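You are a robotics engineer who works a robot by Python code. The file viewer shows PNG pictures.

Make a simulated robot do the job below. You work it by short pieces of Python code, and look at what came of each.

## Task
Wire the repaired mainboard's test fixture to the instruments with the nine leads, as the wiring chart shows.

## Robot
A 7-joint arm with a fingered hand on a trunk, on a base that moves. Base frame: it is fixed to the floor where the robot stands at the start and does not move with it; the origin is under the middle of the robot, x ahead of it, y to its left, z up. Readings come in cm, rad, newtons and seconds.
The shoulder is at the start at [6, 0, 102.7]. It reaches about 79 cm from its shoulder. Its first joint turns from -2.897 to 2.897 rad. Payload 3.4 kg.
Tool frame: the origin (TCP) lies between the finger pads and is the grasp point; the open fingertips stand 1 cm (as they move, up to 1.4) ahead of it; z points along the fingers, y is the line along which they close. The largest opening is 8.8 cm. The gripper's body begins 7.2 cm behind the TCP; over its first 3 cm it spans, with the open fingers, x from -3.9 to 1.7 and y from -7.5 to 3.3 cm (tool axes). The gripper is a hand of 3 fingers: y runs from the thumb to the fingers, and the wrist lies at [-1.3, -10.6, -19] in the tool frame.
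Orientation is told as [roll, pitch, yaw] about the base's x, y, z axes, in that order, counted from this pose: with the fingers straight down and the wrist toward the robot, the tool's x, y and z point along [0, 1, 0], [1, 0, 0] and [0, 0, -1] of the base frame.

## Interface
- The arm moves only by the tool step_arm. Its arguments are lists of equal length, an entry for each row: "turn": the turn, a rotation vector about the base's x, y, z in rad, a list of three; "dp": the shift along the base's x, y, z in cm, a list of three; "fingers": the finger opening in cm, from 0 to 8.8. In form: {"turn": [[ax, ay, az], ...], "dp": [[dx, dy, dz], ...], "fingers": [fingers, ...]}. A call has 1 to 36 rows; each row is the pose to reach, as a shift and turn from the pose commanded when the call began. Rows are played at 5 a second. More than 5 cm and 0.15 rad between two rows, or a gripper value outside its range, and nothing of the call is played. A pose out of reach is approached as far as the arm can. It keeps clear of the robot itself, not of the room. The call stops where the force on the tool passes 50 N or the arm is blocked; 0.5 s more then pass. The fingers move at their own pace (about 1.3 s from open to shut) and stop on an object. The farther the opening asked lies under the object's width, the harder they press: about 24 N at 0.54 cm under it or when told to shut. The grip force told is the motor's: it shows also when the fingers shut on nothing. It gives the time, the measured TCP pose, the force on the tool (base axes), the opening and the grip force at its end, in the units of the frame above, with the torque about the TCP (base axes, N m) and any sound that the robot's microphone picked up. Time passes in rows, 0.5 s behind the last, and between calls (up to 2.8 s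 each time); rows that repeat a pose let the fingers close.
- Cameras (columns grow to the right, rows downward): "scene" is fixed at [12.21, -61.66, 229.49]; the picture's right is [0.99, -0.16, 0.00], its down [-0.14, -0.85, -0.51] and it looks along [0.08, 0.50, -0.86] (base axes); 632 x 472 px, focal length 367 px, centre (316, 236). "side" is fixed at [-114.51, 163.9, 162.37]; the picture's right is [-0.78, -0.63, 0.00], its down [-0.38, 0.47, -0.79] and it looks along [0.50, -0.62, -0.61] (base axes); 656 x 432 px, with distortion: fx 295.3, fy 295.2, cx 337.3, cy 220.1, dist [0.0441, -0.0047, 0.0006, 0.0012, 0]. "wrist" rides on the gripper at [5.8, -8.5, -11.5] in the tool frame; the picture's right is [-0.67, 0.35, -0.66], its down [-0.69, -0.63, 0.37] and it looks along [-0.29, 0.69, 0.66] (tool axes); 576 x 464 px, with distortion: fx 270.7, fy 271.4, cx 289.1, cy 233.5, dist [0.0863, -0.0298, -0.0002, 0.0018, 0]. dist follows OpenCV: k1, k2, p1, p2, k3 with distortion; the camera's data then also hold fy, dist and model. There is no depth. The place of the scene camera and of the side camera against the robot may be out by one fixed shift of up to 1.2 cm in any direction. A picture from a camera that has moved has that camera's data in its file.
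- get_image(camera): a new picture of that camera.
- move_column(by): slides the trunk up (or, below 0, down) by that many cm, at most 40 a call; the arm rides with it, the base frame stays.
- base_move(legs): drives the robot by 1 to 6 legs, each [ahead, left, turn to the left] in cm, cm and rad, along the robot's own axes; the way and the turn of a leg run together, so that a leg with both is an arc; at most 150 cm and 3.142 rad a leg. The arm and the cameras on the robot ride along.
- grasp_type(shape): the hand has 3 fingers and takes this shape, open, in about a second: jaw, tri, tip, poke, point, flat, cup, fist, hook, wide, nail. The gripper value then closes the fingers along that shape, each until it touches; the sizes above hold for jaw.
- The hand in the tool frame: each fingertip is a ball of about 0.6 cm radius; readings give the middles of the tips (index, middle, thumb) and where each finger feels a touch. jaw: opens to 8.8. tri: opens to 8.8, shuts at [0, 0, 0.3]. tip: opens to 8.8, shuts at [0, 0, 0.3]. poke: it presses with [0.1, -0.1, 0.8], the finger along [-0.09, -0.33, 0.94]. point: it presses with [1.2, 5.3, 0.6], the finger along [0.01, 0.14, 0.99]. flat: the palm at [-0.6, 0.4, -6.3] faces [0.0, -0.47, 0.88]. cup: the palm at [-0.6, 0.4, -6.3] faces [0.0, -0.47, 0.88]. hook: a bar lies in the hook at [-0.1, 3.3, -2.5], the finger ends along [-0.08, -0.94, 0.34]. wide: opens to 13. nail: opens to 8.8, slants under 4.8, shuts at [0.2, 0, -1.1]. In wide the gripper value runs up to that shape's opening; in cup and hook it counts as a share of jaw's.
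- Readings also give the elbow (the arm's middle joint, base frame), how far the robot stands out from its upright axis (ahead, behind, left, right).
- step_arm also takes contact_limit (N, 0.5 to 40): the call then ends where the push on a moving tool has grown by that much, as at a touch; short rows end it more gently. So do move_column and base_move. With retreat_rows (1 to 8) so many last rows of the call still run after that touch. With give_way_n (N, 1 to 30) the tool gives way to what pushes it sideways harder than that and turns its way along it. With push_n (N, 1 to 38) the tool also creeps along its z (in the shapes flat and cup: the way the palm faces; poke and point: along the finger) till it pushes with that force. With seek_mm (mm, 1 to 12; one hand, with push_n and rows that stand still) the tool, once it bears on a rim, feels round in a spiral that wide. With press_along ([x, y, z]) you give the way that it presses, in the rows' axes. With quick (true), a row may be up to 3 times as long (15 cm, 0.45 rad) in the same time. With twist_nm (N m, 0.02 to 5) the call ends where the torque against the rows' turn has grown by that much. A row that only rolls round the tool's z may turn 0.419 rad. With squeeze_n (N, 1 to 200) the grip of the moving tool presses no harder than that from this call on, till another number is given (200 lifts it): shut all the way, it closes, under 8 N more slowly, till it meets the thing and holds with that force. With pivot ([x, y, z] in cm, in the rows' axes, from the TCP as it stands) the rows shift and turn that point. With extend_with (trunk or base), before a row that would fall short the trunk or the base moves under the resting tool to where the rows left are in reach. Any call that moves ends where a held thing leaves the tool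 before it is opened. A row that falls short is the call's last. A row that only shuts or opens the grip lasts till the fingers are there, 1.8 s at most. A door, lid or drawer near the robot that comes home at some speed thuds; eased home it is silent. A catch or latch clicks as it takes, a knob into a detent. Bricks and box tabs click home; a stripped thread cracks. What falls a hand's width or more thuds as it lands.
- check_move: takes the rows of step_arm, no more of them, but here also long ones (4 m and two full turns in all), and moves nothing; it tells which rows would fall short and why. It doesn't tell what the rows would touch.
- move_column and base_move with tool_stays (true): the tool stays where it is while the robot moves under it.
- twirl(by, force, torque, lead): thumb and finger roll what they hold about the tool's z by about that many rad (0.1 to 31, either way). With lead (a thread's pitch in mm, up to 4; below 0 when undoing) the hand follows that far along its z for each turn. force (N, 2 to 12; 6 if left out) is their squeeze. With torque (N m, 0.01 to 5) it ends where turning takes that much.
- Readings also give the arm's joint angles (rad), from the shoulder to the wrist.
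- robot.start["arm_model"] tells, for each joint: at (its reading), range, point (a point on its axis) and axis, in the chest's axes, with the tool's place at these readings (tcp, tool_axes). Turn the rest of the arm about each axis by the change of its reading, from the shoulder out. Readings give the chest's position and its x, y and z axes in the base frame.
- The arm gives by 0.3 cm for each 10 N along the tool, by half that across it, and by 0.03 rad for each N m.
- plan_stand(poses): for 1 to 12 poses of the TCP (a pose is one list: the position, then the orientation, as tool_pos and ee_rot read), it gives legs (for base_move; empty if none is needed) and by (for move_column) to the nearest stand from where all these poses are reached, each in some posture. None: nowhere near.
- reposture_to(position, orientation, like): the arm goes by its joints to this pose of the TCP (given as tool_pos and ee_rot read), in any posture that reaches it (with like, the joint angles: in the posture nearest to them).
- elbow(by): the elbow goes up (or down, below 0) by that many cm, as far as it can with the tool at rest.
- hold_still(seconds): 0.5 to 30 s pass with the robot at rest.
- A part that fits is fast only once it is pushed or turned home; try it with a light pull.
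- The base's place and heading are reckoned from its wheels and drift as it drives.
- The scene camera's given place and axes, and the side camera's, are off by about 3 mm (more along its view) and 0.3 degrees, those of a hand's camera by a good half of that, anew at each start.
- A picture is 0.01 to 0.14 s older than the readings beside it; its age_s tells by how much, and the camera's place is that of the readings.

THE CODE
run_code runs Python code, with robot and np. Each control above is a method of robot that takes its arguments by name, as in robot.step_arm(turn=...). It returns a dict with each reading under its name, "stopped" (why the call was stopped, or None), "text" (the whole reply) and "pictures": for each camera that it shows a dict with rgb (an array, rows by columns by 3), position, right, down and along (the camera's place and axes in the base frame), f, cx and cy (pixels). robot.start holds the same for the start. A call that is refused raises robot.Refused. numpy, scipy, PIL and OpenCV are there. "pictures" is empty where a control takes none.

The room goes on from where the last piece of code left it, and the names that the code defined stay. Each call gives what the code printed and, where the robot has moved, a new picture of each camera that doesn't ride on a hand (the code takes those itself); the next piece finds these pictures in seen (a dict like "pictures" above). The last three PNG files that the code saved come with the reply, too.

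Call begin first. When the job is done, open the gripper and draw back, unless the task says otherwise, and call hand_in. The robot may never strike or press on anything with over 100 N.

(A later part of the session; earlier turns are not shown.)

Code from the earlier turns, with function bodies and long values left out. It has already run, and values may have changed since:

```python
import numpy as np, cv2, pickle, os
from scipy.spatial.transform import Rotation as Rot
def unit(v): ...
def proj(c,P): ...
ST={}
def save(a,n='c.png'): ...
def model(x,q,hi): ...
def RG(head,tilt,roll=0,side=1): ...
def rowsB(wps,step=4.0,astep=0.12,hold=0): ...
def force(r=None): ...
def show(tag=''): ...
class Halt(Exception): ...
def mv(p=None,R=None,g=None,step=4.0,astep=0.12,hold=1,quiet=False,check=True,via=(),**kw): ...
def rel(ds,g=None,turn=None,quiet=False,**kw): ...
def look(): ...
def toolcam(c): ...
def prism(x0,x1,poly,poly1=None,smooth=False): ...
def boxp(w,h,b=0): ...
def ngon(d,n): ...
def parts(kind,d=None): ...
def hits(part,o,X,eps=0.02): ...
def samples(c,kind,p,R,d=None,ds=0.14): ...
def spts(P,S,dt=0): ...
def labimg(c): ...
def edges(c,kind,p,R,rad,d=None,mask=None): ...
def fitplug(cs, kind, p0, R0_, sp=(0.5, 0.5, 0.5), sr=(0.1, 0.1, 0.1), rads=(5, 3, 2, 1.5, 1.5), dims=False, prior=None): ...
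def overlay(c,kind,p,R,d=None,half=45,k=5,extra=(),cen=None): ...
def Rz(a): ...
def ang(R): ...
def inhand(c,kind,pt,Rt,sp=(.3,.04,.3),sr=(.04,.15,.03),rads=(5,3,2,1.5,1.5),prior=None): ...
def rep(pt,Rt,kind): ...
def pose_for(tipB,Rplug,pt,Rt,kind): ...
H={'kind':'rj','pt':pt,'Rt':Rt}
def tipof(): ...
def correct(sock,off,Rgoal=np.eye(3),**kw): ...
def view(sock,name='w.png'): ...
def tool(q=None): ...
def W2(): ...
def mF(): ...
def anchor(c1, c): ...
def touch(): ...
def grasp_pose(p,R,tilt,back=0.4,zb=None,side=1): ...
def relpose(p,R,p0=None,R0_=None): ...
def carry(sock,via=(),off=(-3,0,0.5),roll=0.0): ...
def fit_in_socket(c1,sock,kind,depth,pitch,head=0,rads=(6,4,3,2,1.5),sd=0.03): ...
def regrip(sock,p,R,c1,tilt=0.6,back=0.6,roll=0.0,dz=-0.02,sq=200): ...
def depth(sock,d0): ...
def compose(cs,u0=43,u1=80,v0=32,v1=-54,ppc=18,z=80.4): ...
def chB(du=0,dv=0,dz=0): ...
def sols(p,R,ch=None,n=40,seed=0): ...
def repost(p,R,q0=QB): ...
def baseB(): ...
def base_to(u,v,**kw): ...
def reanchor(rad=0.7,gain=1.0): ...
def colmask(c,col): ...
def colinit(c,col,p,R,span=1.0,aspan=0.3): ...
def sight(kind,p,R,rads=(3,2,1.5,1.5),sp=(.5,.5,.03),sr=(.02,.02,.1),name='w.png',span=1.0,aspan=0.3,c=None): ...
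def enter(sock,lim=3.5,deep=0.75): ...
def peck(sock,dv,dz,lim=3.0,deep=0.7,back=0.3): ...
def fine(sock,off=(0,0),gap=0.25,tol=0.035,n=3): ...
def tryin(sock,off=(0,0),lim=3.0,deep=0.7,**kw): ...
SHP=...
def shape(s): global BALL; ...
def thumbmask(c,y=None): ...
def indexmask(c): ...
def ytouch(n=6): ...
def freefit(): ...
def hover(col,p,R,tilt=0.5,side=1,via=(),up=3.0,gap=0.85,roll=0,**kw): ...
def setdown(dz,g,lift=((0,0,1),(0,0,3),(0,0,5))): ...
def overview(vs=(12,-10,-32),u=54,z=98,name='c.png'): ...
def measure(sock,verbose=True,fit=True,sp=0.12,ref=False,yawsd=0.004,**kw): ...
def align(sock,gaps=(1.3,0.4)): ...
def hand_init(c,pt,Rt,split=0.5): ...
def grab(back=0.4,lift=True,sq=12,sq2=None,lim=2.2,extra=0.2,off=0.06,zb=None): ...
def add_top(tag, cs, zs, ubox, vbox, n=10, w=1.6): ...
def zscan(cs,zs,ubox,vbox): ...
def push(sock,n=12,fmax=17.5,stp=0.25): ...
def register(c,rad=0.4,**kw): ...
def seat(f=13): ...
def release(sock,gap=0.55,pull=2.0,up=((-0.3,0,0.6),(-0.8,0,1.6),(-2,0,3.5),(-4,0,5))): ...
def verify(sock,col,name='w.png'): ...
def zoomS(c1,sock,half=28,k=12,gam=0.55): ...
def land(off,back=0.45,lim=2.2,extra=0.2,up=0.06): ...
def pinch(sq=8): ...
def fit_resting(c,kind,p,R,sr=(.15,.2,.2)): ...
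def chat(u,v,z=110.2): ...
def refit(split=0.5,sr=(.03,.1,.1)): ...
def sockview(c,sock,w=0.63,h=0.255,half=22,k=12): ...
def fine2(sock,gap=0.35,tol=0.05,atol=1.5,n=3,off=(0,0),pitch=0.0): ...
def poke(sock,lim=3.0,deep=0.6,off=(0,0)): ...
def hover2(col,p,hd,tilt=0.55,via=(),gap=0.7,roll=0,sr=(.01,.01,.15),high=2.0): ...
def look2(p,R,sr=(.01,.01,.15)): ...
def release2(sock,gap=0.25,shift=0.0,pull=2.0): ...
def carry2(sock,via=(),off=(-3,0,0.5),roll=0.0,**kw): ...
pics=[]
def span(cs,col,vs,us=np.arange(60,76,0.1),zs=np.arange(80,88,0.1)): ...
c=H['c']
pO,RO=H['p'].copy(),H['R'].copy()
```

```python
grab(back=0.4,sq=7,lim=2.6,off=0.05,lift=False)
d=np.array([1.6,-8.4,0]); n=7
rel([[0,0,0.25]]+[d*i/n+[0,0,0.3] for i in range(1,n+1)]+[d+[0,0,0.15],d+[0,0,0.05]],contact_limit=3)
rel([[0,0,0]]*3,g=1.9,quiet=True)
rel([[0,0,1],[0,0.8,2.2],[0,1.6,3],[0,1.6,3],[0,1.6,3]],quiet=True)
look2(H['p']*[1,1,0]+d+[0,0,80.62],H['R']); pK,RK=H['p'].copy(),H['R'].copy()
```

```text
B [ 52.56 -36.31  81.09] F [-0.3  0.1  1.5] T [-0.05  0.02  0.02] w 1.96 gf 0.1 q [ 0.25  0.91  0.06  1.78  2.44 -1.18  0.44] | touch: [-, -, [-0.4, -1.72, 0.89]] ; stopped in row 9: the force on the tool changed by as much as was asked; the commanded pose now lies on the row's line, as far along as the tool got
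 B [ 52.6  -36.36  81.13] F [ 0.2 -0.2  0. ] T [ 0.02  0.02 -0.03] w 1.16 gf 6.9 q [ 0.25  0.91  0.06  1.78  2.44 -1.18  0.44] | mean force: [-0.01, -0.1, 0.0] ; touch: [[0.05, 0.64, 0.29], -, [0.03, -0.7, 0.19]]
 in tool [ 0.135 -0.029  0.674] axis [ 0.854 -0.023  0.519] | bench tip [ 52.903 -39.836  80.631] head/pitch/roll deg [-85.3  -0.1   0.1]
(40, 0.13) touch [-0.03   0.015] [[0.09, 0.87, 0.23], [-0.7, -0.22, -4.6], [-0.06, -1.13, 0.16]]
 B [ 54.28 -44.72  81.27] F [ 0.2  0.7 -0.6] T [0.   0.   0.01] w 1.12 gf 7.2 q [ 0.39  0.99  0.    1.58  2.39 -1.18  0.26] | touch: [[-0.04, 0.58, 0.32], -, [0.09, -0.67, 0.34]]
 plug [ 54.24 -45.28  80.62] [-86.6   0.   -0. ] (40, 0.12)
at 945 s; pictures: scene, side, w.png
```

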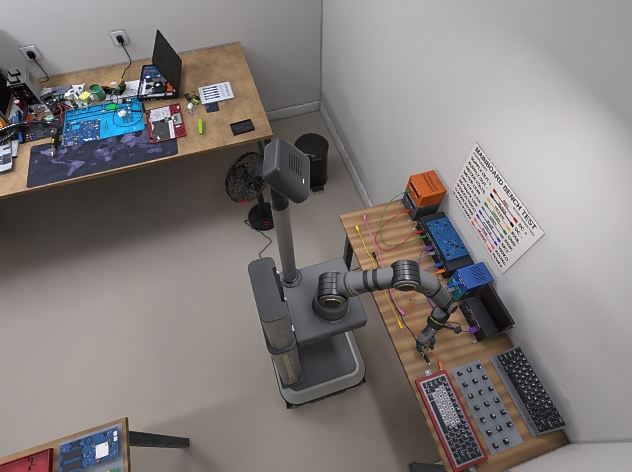

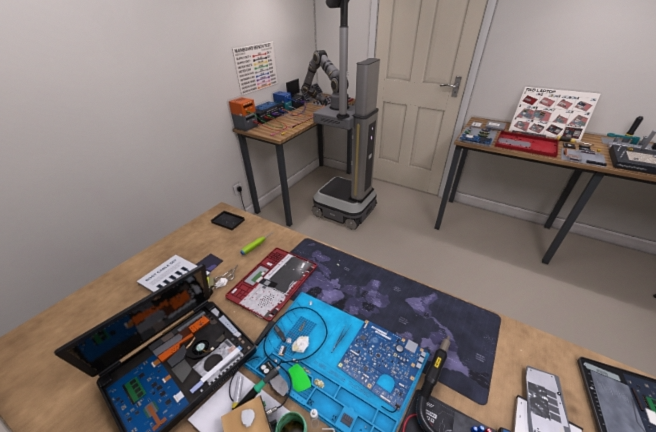

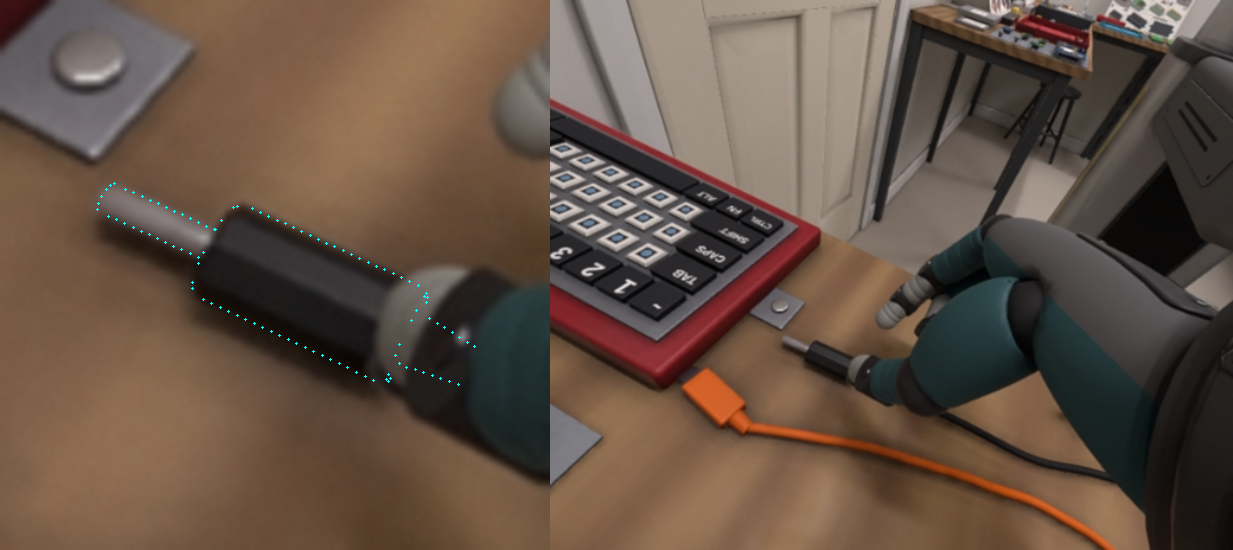

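```python
hover('orange',pO[:2],ang(RO)[0],tilt=0.62,gap=0.65)
def ballh():
    b=SHP['tip']['ball']-H['pt']; up=-H['Rt'][:,2]*np.sign(H['Rt'][2,2]); return round(float(b@up),2), round(float(b@H['Rt'][:,0]),2)
grab(back=0.55,sq=8,lim=2.8,off=0.02,lift=False); print('ball',ballh())
p0,R0_=tool(); zt=p0[2]
dh=ang(RK)[0]-ang(R0_@H['Rt'])[0]; Rn=Rz(dh)@R0_
pin_t=H['pt']-H['Rt'][:,0]*0.55
tg=pK-Rn@pin_t; tg[2]=zt+1.7
rel([[0,0.1,0.5],[0,0.4,1.3],[0,0.8,2.2]],quiet=True)
mv(tg,Rn,via=[(tg+[0,0,0.7],Rn)],step=1.5,astep=0.08,hold=2)
o1=refit(0.4,sr=(.02,.1,.04)); print('ball',ballh())
save(np.hstack([o1,cv2.resize(look()['rgb'],(683,550))]),'w.png')
p1,R1=tool(); e=pK-(p1+R1@(H['pt']-H['Rt'][:,0]*0.55)); print('off',e.round(2), 'z above table grip',round(p1[2]-zt,2))
```

```text
B [ 58.56 -46.79  83.86] F [-0.4 -0.5 -0.1] T [ 0.01 -0.02  0.03] w 2.1 gf 0.1 q [ 0.4   1.2   0.01  1.06  2.52 -1.53  0.24] | mean force: [1.05, -0.19, -0.73]
 plug [ 58.24 -48.94  80.33] hpr [-100.6    0.    -0.2] (66, 0.77)
 B [ 58.48 -48.28  81.13] F [-0.2  0.8  1.5] T [ 0.01 -0.01  0.01] w 1.96 gf 0.1 q [ 0.45  1.3   0.04  0.97  2.47 -1.52  0.24] | touch: [-, -, [-0.39, -1.69, 0.96]] ; stopped in row 9: the force on the tool changed by as much as was asked; the commanded pose now lies on the row's line, as far along as the tool got
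 B [ 58.54 -48.29  81.13] F [ 0.3  0.4 -0.2] T [ 0.01  0.03 -0.02] w 0.95 gf 3.6 q [ 0.45  1.3   0.04  0.97  2.47 -1.52  0.24] | mean force: [0.28, 0.25, 1.26] ; touch: [[0.02, 0.75, 0.25], -, [-0.04, -0.6, 0.3]]
 in tool [0.171 0.047 0.85 ] axis [ 0.808 -0.062  0.586] | bench tip [ 58.124 -50.91   80.522] head/pitch/roll deg [-97.2   0.5  -0.7]
(51, 0.31) touch [0.075 0.044] [[-0.05, 1.06, 0.42], [-0.7, -0.35, -4.56], [0.03, -1.14, 0.15]]
ball (0.35, -0.46)
 B [ 54.25 -45.43  82.91] F [ 0.6  0.  -0.3] T [-0.01  0.01  0.  ] w 0.94 gf 3.5 q [ 0.41  0.99  0.04  1.55  2.35 -1.26  0.36] | mean force: [0.27, 0.2, -0.26] ; touch: [[0.0, 0.72, 0.29], -, [0.04, -0.65, 0.29]]
 in tool [0.192 0.032 0.897] axis [ 0.825 -0.059  0.562] | bench tip [ 54.335 -48.133  82.357] head/pitch/roll deg [-86.7  -1.6  -0.7]
(60, 0.36) touch [0.055 0.01 ] [[-0.08, 1.09, 0.4], [-0.7, -0.35, -4.56], [0.03, -1.14, 0.15]]
ball (0.39, -0.5)
off [ 0.05  0.28 -1.66] z above table grip 1.78
at 954 s; pictures: scene, side, w.png
```

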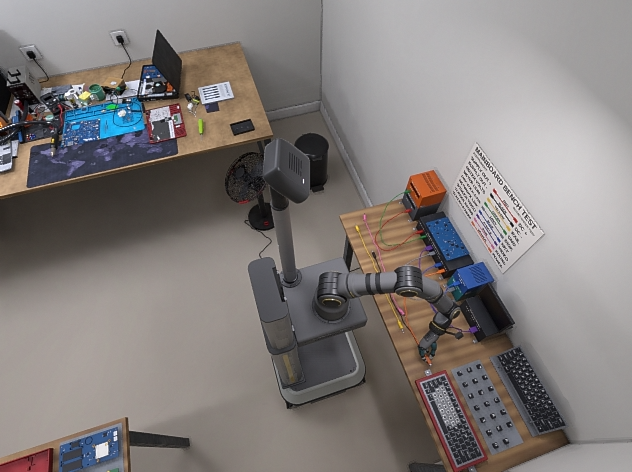

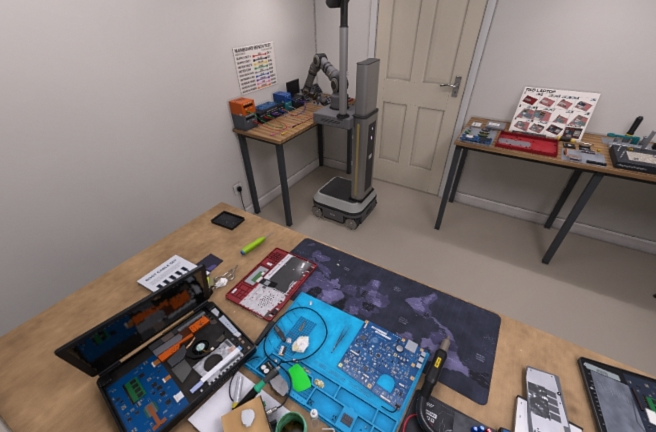

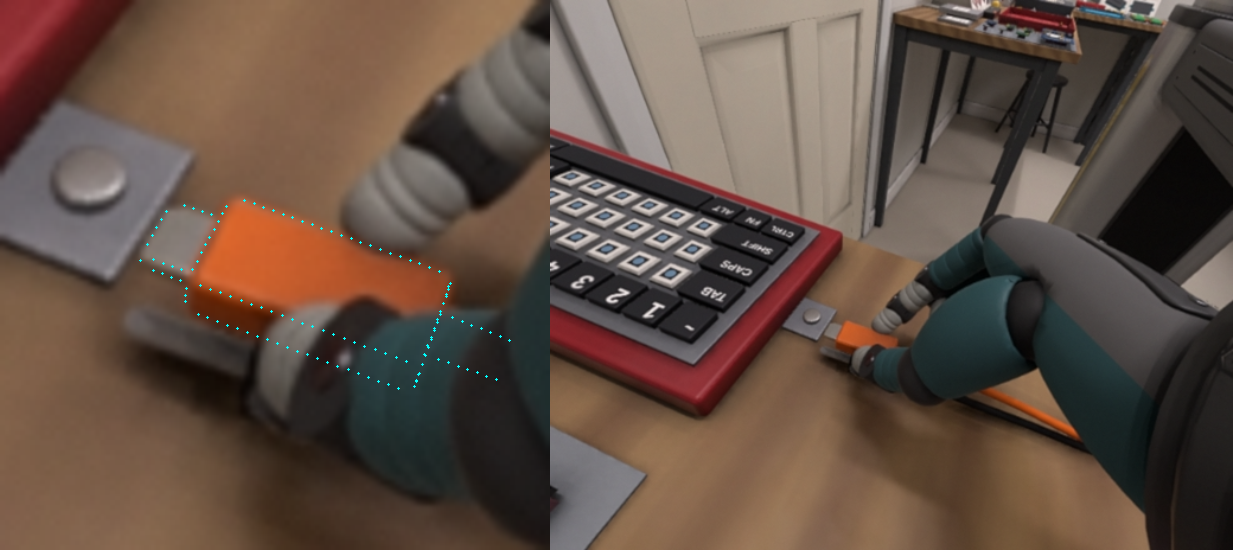

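```python
rel([[0.04,0.15,-0.3],[0.05,0.25,-0.6],[0.05,0.25,-0.7],[0.05,0.25,-0.7]],quiet=True); print(mF().round(1),tool()[0].round(2))
for i in range(5):
    rel([[0,0,-0.08],[0,0,-0.15],[0,0,-0.15]],quiet=True)
    c=look(); y,ny=ytouch(4)
    H['pt'],H['Rt'],q=inhand(c,'usbc',H['pt'],H['Rt'],sp=(.2,.01,.2),sr=(.02,.1,.01),rads=(3,2,1.5,1.5))
    print(mF().round(1),tool()[0].round(2),ST['r']['gripper_width'],ST['r']['gripper_force'],ST['r'].get('touch'),'ball',ballh(),q)
    if ballh()[0]<0.14 or mF()[2]>9: break
o1=overlay(toolcam(c),'usbc',H['pt'],H['Rt'],half=55)
rel([[0,0,0.05],[0,0,0.1],[0,0,0.5],[0,0,1.2],[0,0,2.2],[0,0,2.2]],squeeze_n=200)
o2=refit(0.4,sr=(.02,.1,.04)); print('ball',ballh())
save(np.hstack([o1,o2,cv2.resize(look()['rgb'],(683,550))]),'w.png')
```

```text
[ 0.3 -0.6  1.9] [ 54.27 -45.1   82.23]
[-0.3  0.1  3.6] [ 54.19 -45.05  82.23] 1.18 8.2 [[0.05, 0.69, 0.23], None, [0.16, -0.66, 0.24]] ball (0.18, -0.52) (55, 0.18)
[-1.1  0.1  5.6] [ 54.24 -45.02  82.19] 1.07 7.3 [[0.1, 0.65, 0.32], None, [0.18, -0.58, 0.32]] ball (0.13, -0.54) (56, 0.19)
 B [ 54.42 -45.03  84.14] F [ 0.1 -0.3 -0.3] T [ 0.04 -0.04  0.05] w 0.98 gf 10.8 q [ 0.41  0.95  0.05  1.57  2.35 -1.28  0.35] | touch: [[0.05, 0.73, 0.27], -, [-0.03, -0.62, 0.2]]
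 in tool [0.226 0.028 0.856] axis [ 0.869 -0.026  0.494] | bench tip [ 54.438 -47.728  83.798] head/pitch/roll deg [-88.7  -6.2  -0.7]
(45, 0.47) touch [ 0.044 -0.059] [[0.08, 1.02, 0.27], [-0.7, -0.16, -4.94], [0.0, -0.99, 0.2]]
ball (0.38, -0.47)
at 959 s; pictures: scene, side, w.png
```

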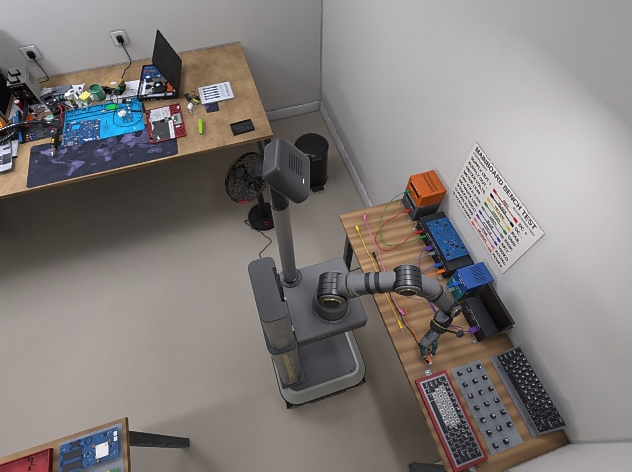

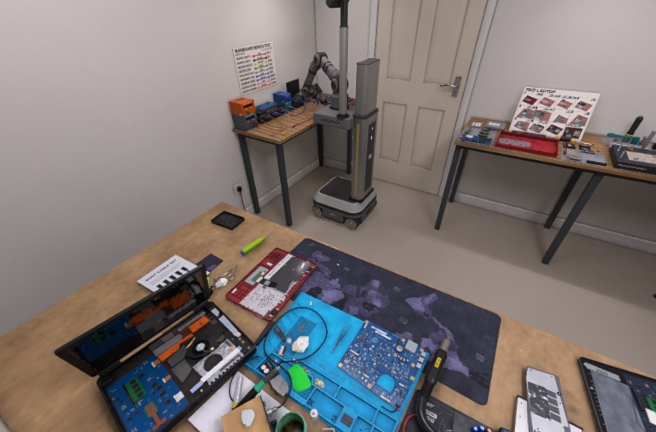

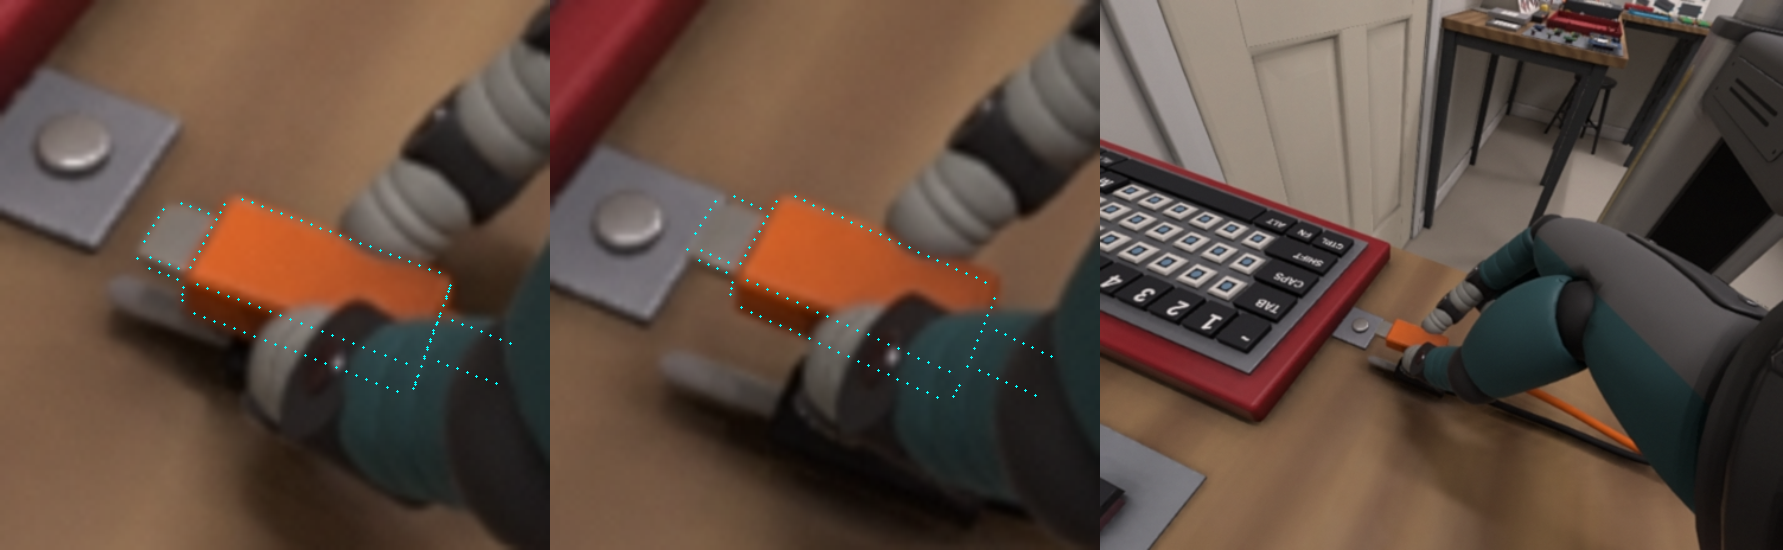

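```python
rel([[-0.03,0,-1.0],[-0.06,0,-1.5],[-0.06,0,-1.75],[-0.06,0,-1.85],[-0.06,0,-1.85]],quiet=True); print(mF().round(1),tool()[0].round(2))
rel([[0,0,0],[0,0,-0.05],[0,0,-0.15],[0,0,-0.3],[0,0,-0.3]],g=1.45)
c=look(); a=c['rgb'][200:400,170:370]
rel([[0,0,0]]*3,g=0.0,squeeze_n=15)
c=look()
H['pt']=H['pt']+H['Rt'][:,2]*0.3*-np.sign(H['Rt'][2,2]); H['Rt']=H['Rt']@Rot.from_euler('y',0.08*np.sign(H['Rt'][2,2])*-1).as_matrix()
o1=refit(0.5,sr=(.04,.1,.06)); print('ball',ballh())
rel([[0,0,0.05],[0,0,0.1],[0,0,0.5],[0,0,1.2],[0,0,2.2],[0,0,2.2]],squeeze_n=200)
o2=refit(0.4,sr=(.02,.1,.04)); print('ball',ballh())
save(np.hstack([cv2.resize(a,(550,550),interpolation=cv2.INTER_CUBIC),o1,o2]),'w.png')
```

```text
[-0.2 -0.5  0. ] [ 54.29 -44.93  82.24]
 B [ 54.13 -45.05  81.93] F [ 0.  -0.5 -0.5] T [ 0.01 -0.01  0.01] w 1.21 gf 0.1 q [ 0.41  1.01  0.04  1.54  2.34 -1.26  0.37] | 
 B [ 54.12 -45.04  81.9 ] F [-0.1  0.  -0.2] T [0.   0.01 0.  ] w 1.01 gf 14.9 q [ 0.41  1.02  0.04  1.54  2.34 -1.26  0.37] | mean force: [0.02, 0.15, 0.21] ; touch: [[0.16, 0.68, 0.28], -, [0.06, -0.64, 0.25]]
 in tool [-0.364 -0.055  0.542] axis [ 0.609 -0.236  0.757] | bench tip [ 54.65  -46.956  80.731] head/pitch/roll deg [-76.   14.9   0.7]
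(13, 0.19) touch [0.02  0.076] [[0.19, 1.0, 0.23], [-0.74, -0.31, -4.35], [-0.06, -0.95, 0.19]]
ball (0.44, 0.03)
 B [ 54.28 -45.02  84.11] F [0.3 0.1 0.5] T [ 0.01 -0.01  0.01] w 0.63 gf 23.5 q [ 0.41  0.95  0.05  1.57  2.35 -1.28  0.35] | touch: [[0.14, 0.66, 0.33], -, [0.41, -0.46, 0.33]]
 in tool [-0.115  0.034 -0.046] axis [ 0.858 -0.072  0.509] | bench tip [ 54.387 -46.912  84.263] head/pitch/roll deg [-86.1  -5.1  -0.3]
(14, 0.4) touch [ 0.06  -0.083] [[0.1, 1.02, 0.3], [-0.67, -0.2, -4.87], [0.5, -0.87, 0.27]]
ball (-0.23, 0.27)
at 966 s; pictures: scene, side, w.png
```

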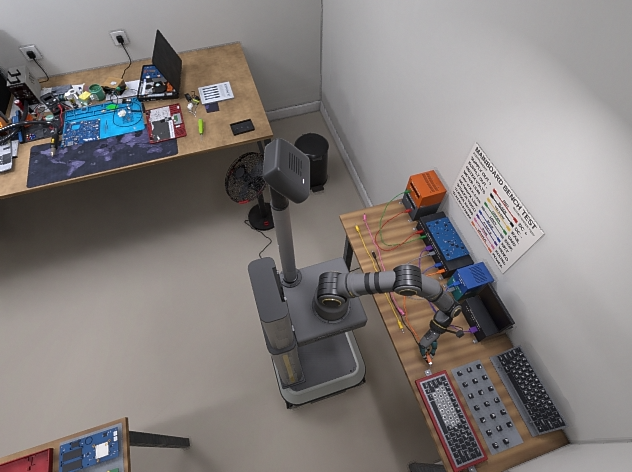

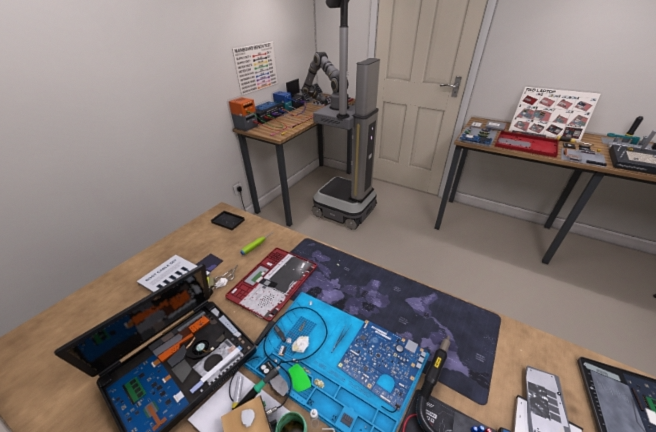

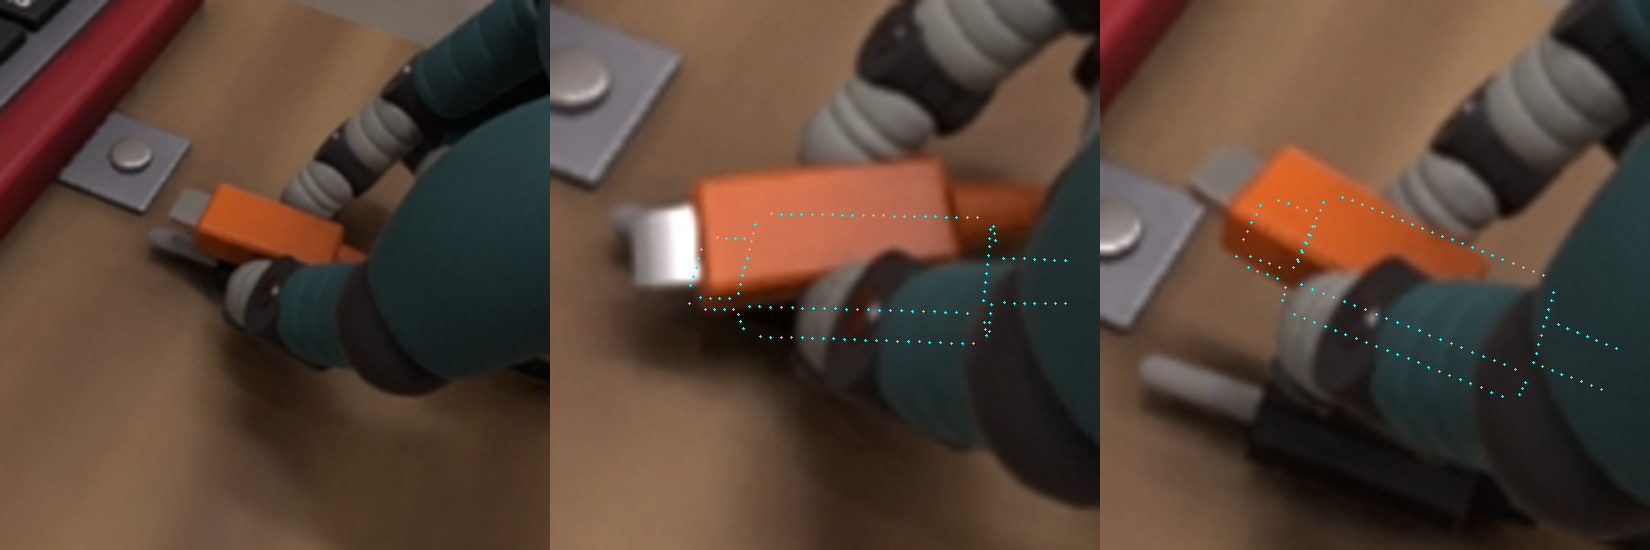

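```python
rel([[0,0,0]]*2,squeeze_n=15)
c=look(); 
H['pt']=np.array([0.4,0.03,0.6]); a=unit(np.array([0.85,-0.02,0.53])); y=unit(np.array([0,-1.,0])-a*(-a[1])); H['Rt']=np.array([a,y,np.cross(a,y)]).T
o2=refit(0.5,sr=(.1,.1,.1)); print('ball',ballh(), np.degrees(ang(c['TR']@H['Rt'])).round(1))
save(np.hstack([o2,cv2.resize(c['rgb'][220:380,190:350],(550,550),interpolation=cv2.INTER_CUBIC)]),'w.png')
```

```text
B [ 54.28 -45.02  84.12] F [0.  0.  0.1] T [ 0.02 -0.   -0.01] w 0.76 gf 14.8 q [ 0.41  0.95  0.05  1.57  2.35 -1.28  0.35] | mean force: [-0.26, -0.05, 0.07] ; touch: [[0.27, 0.6, 0.31], -, [1.03, -0.43, 0.1]]
 in tool [0.593 0.144 0.253] axis [0.941 0.2   0.272] | bench tip [ 53.721 -47.515  84.929] head/pitch/roll deg [-102.5  -19.2    2.6]
(16, 0.41) touch [ 0.068 -0.301] [[0.15, 0.87, 0.33], [-0.67, -0.2, -4.87], [1.48, -0.59, 0.0]]
ball (-0.2, -0.58) [-102.5  -19.2    2.6]
at 968 s; pictures: scene, side, w.png
```

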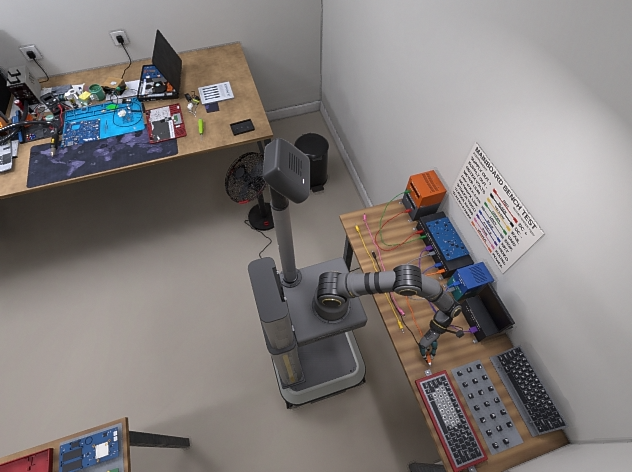

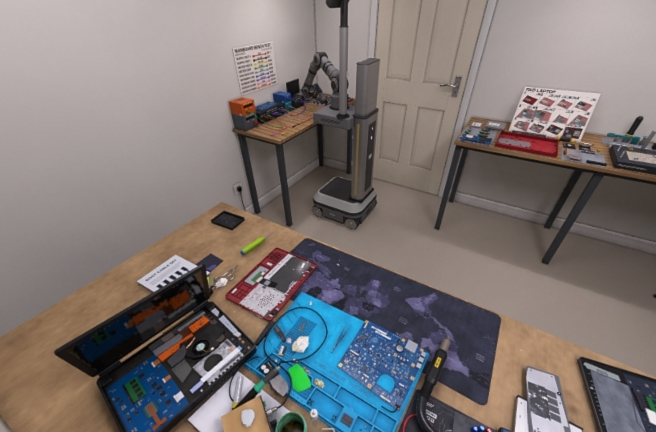

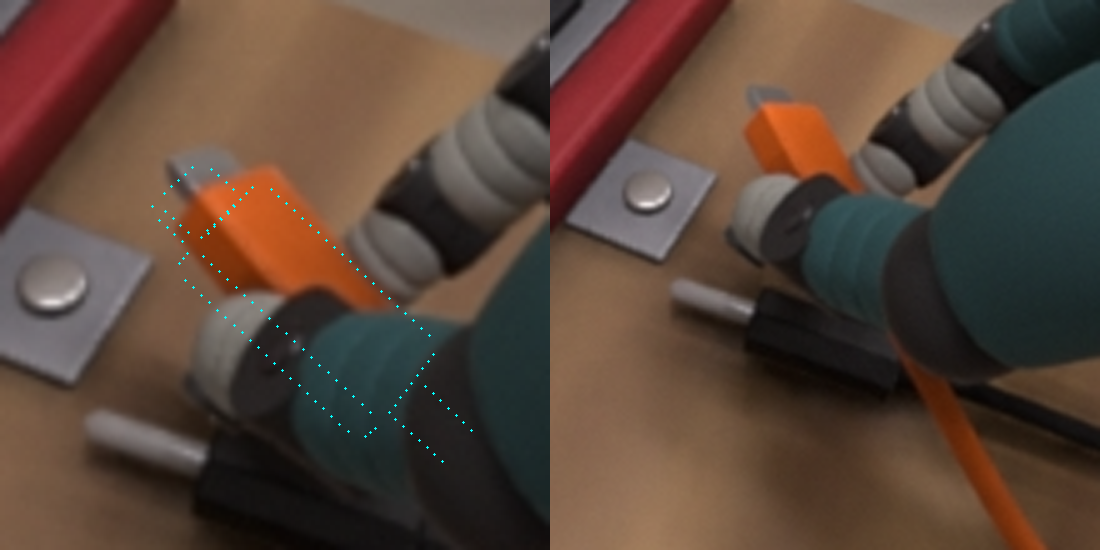

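```python
rel([[1.2,0,0],[2.6,0,-0.6],[3.3,0,-1.6],[3.3,0,-2.2],[3.3,0,-2.5],[3.3,0,-2.5]],squeeze_n=5)
a=look()['rgb']
rel([[0,0,-0.2],[0,0,-0.3]],contact_limit=2,quiet=True)
rel([[0,0,0]]*3,g=2.4)
rel([[0,0,1],[0,0.8,2.2],[0,1.6,3],[0,1.6,3],[0,1.6,3]])
c=look(); save(np.hstack([a,c['rgb']]),'w.png'); print(ST['r']['fingertips'])
```

```text
B [ 57.61 -45.05  81.52] F [0.1 0.6 0.3] T [ 0.02 -0.    0.02] w 0.76 gf 4.8 q [ 0.39  1.11  0.06  1.35  2.36 -1.34  0.32] | touch: [[-0.05, 0.61, 0.34], -, [0.04, -0.69, 0.24]]
 B [ 57.57 -45.07  81.37] F [-0.5 -0.1 -0.4] T [-0.02 -0.02  0.01] w 2.02 gf 0.0 q [ 0.39  1.12  0.06  1.35  2.36 -1.34  0.32] | mean force: [0.23, -0.18, 0.04]
 B [ 57.65 -43.49  84.26] F [-0.8  0.1  0.6] T [ 0.07 -0.02 -0.03] w 2.02 gf 0.0 q [ 0.38  1.02  0.08  1.43  2.37 -1.38  0.33] | mean force: [-0.06, 0.05, 0.32]
[[0.0, 1.8, 0.45], [-0.68, -0.3, -3.92], [-0.05, -1.91, 0.3]]
at 975 s; pictures: scene, side, w.png
```

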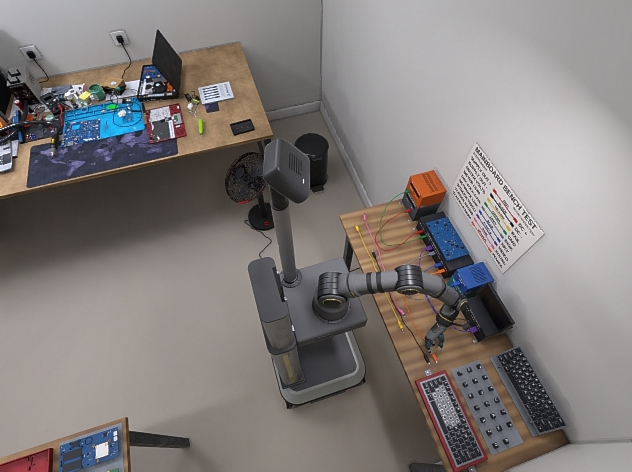

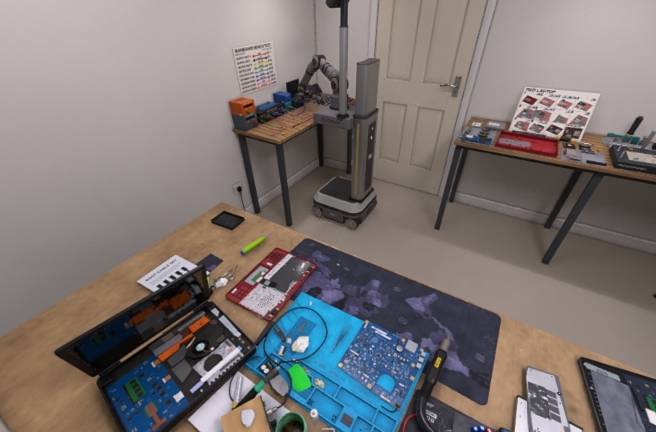

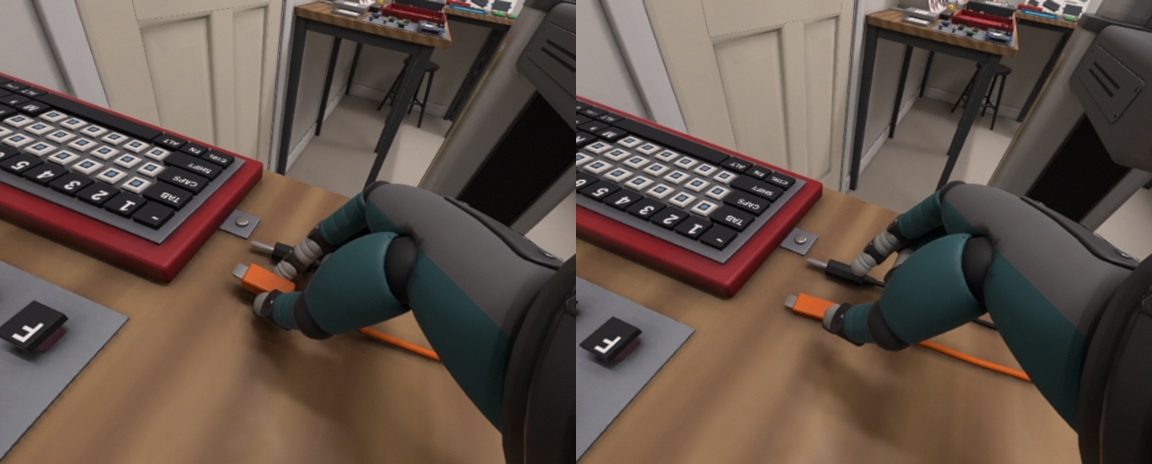

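```python
H.update(col='black',kind='ban'); 
mv([54.3,-43.4,83.9],RG(np.radians(-87),0.55),hold=3,g=1.9)
look2(pK,RK); pK,RK=H['p'].copy(),H['R'].copy(); a=cv2.imread('w.png')
hover('orange',[57.7,-45.8],np.radians(-85),tilt=0.62,gap=0.65)
b=cv2.imread('w.png'); cv2.imwrite('w.png',np.hstack([a[:,:550],b]))
```

```text
B [ 54.16 -43.37  83.98] F [ 0.2 -0.1 -0.2] T [0.01 0.02 0.  ] w 1.61 gf 0.0 q [ 0.43  0.9   0.09  1.64  2.35 -1.26  0.29] | mean force: [-0.45, -0.1, -0.09]
 plug [ 54.31 -45.25  80.62] [-86.5   0.   -0. ] (38, 0.11)
 B [ 57.56 -43.48  83.9 ] F [ 0.4  0.2 -0.5] T [ 0.01 -0.01  0.02] w 1.61 gf 0.0 q [ 0.37  1.    0.08  1.49  2.32 -1.32  0.32] | mean force: [0.39, -0.16, -0.22]
 plug [ 57.64 -45.7   80.33] hpr [-83.3  -0.   -0.2] (68, 0.48)
at 977 s; pictures: scene, side, w.png
```

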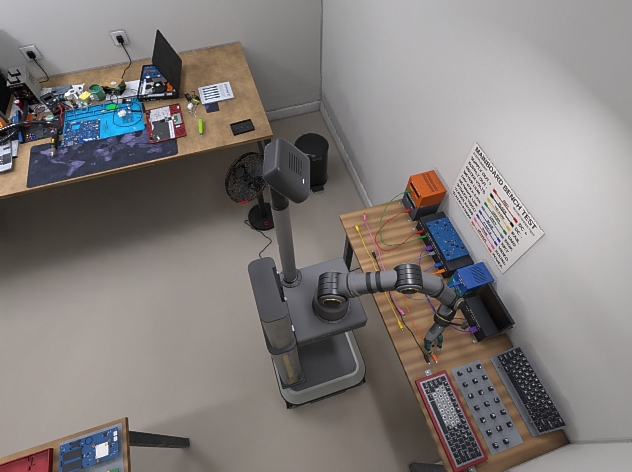

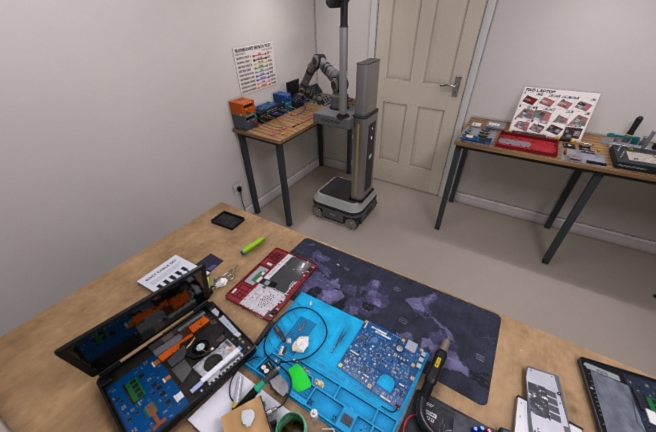

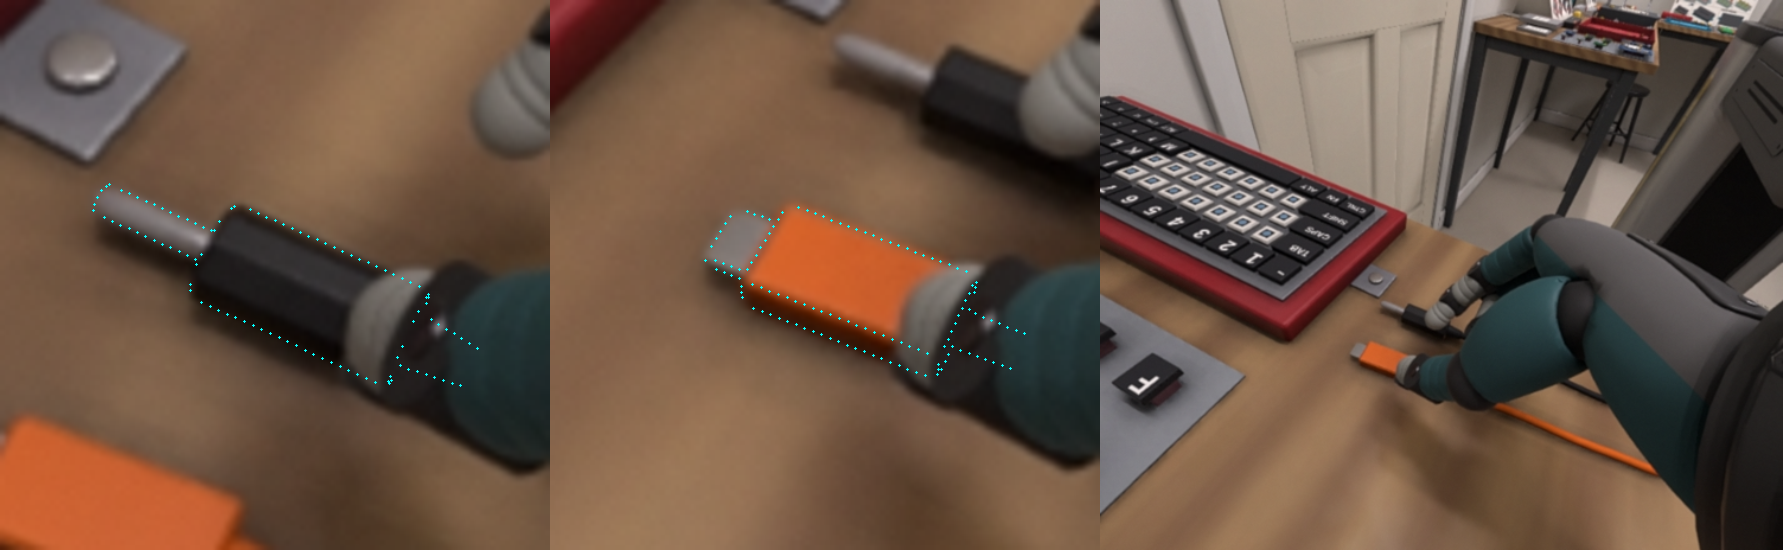

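```python
grab(back=0.55,sq=8,lim=2.8,off=0.02,lift=False); print('ball',ballh())
p0,R0_=tool(); zt=p0[2]
dh=ang(RK)[0]-ang(R0_@H['Rt'])[0]; Rn=Rz(dh)@R0_
tg=pK+RK[:,0]*-0.15-Rn@(H['pt']-H['Rt'][:,0]*0.55); tg[2]=zt+1.6
rel([[0,0,0.6],[0,0,1.4],[0,0,2.0]],quiet=True)
mv(tg,Rn,via=[(tg+[0,0,0.5],Rn)],step=1.5,astep=0.08,hold=1,quiet=True)
rel([[0,0,-0.2],[0,0,-0.35],[0,0,-0.45],[0,0,-0.45]],quiet=True); print(mF().round(1),(tool()[0]-[0,0,zt]).round(2))
o0=refit(0.4,sr=(.02,.1,.04)); print('ball',ballh())
rel([[0,0,0],[0,0,0],[0,0,-0.1],[0,0,-0.27],[0,0,-0.27]],g=1.5); print((tool()[0]-[0,0,zt]).round(2))
c=look(); H['pt']=H['pt']+c['TR'].T@np.array([0,0,0.25])
H['pt'],H['Rt'],q=inhand(c,'usbc',H['pt'],H['Rt'],sp=(.2,.05,.1),sr=(.05,.1,.05),rads=(4,3,2,1.5)); print('open ball',ballh(),q,H['pt'].round(2))
o1=overlay(toolcam(c),'usbc',H['pt'],H['Rt'],half=55)
rel([[0,0,0]]*4,g=0.0,squeeze_n=7)
o2=refit(0.6,sr=(.03,.1,.1)); print('ball',ballh())
save(np.hstack([o0,o1,o2]),'w.png')
```

```text
B [ 57.39 -45.1   81.07] F [-0.1 -0.2  0.2] T [ 0.02 -0.    0.  ] w 1.95 gf 0.1 q [ 0.37  1.07  0.04  1.45  2.3  -1.25  0.3 ] | stopped in row 8: the force on the tool changed by as much as was asked; the commanded pose now lies on the row's line, as far along as the tool got
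 B [ 57.38 -45.09  81.12] F [-0.4 -0.7  1.1] T [-0.01 -0.02 -0.01] w 0.61 gf 3.4 q [ 0.37  1.07  0.04  1.45  2.3  -1.25  0.3 ] | mean force: [-0.02, 0.18, 0.53] ; touch: [[0.02, 0.48, 0.4], -, [0.03, -0.8, 0.42]]
 in tool [ 0.222 -0.155  0.933] axis [ 0.814 -0.033  0.581] | bench tip [ 57.915 -47.79   80.498] head/pitch/roll deg [-81.5  -0.1  -0.4]
(55, 0.35) touch [-0.16  -0.008] [[0.11, 0.87, 0.38], [-0.7, -0.25, -4.67], [0.01, -1.2, 0.34]]
ball (0.39, -0.56)
[1.  0.4 2.3] [ 54.03 -45.15   1.2 ]
 in tool [ 0.275 -0.157  0.868] axis [ 0.825 -0.023  0.565] | bench tip [ 54.316 -47.9    81.827] head/pitch/roll deg [-87.   -1.3  -0.4]
(56, 0.36) touch [-0.148  0.079] [[0.11, 0.87, 0.38], [-0.7, -0.2, -4.74], [0.16, -1.21, 0.18]]
ball (0.32, -0.56)
 B [ 54.05 -44.95  81.96] F [ 0.7 -1.  -0.6] T [ 0.01 -0.01  0.  ] w 1.81 gf 0.2 q [ 0.4   0.99  0.04  1.58  2.33 -1.23  0.36] | 
[ 54.05 -44.95   0.84]
open ball (-0.04, -0.53) (52, 0.26) [ 0.44 -0.11  0.58]
 B [ 54.04 -44.95  81.94] F [-0.8 -0.5 -0.2] T [ 0.01 -0.   -0.01] w 1.35 gf 6.9 q [ 0.4   0.99  0.04  1.58  2.33 -1.23  0.36] | mean force: [0.03, 0.05, 0.15] ; touch: [[0.08, 0.7, 0.26], -, [0.02, -0.6, 0.34]]
 in tool [0.417 0.031 0.7  ] axis [ 0.801 -0.054  0.596] | bench tip [ 54.203 -47.717  81.577] head/pitch/roll deg [-85.2   1.1   0.8]
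(60, 0.41) touch [0.05  0.046] [[0.04, 1.05, 0.33], [-0.83, -0.36, -4.61], [0.01, -1.1, 0.23]]
ball (0.08, -0.58)
at 989 s; pictures: scene, side, w.png
```

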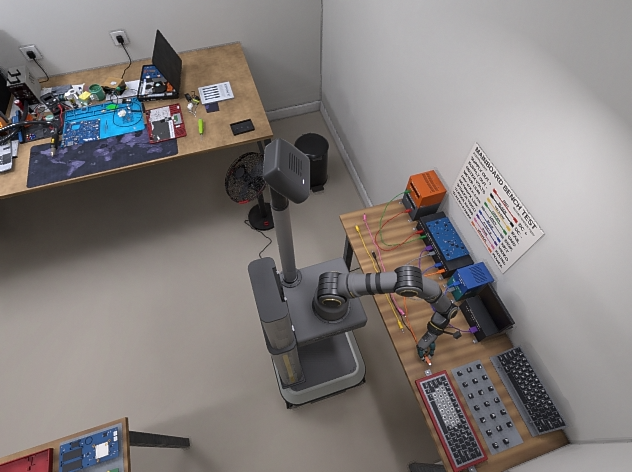

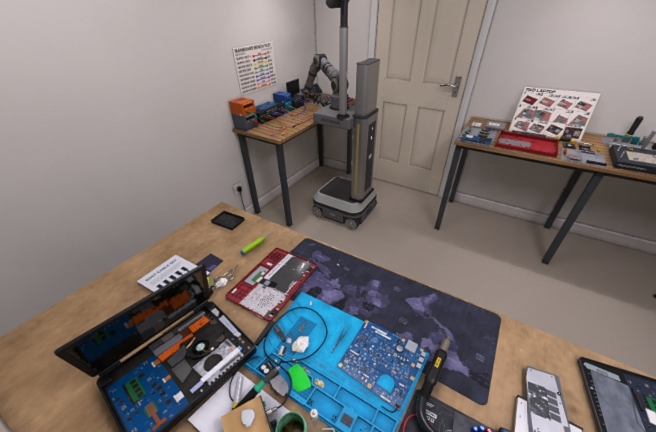

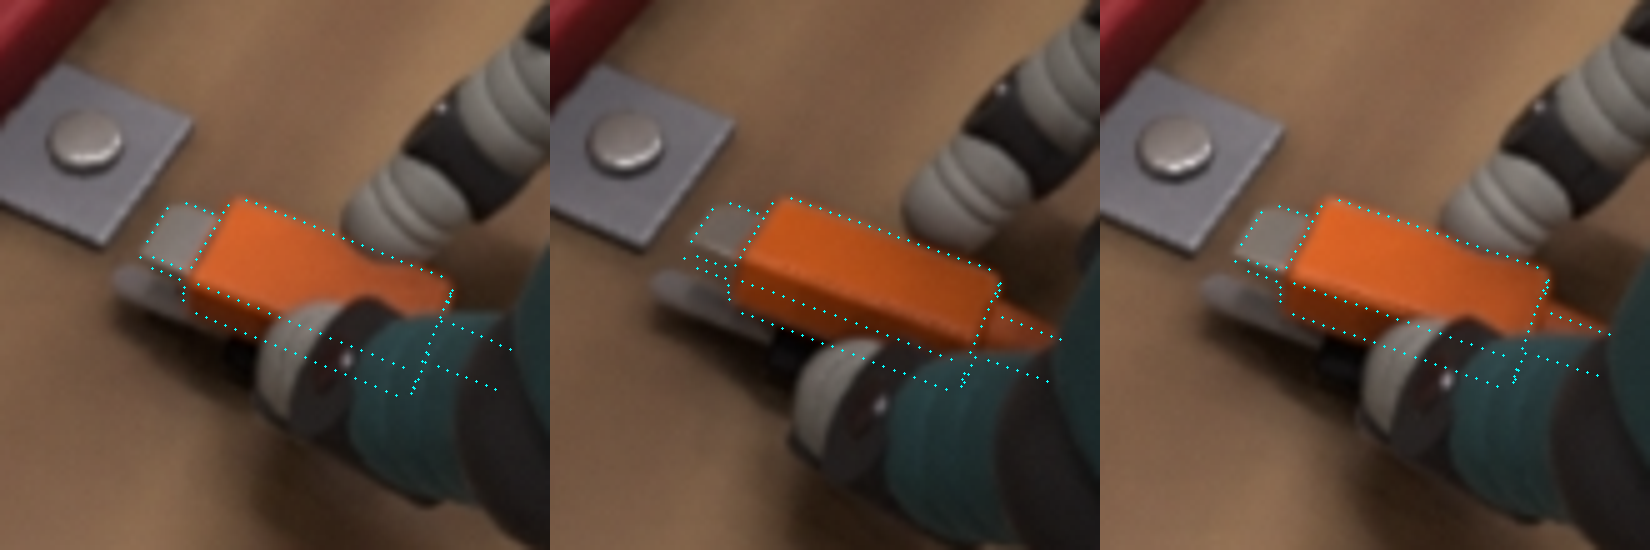

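```python
rel([[0,0,0.3],[0,0,1.0],[0.5,0,2.2],[1.5,0,3],[1.5,0,3]],squeeze_n=9)
c=look(); y,ny=ytouch(4); ims=[]
for r_ in (-0.2,0,0.2):
    pt,Rt,q=inhand(c,'usbc',H['pt'],H['Rt']@Rot.from_euler('x',r_).as_matrix(),sp=(.2,.01,.1),sr=(.2,.05,.05),rads=(3,2,1.5,1.5))
    print(r_,pt.round(2),np.degrees(ang(c['TR']@Rt)).round(1),q); ims.append(overlay(toolcam(c),'usbc',pt,Rt,half=45,k=6))
save(np.hstack(ims),'w.png'); print(c['tips'])
```

```text
B [ 55.6  -45.05  85.  ] F [ 0.3 -0.3  0.3] T [0.02 0.02 0.02] w 1.09 gf 9.0 q [ 0.4   0.94  0.05  1.54  2.34 -1.3   0.31] | touch: [[0.12, 0.69, 0.14], -, [-0.01, -0.55, 0.27]]
-0.2 [0.44 0.03 0.7 ] [-87.1  -0.3  -6. ] (51, 0.24)
0 [0.45 0.03 0.69] [-86.6  -0.6  -0. ] (59, 0.23)
0.2 [0.45 0.04 0.69] [-86.   -0.8   4. ] (60, 0.23)
[[0.11, 1.07, 0.27], [-0.77, -0.19, -4.91], [-0.01, -0.97, 0.24]]
at 991 s; pictures: scene, side, w.png
```

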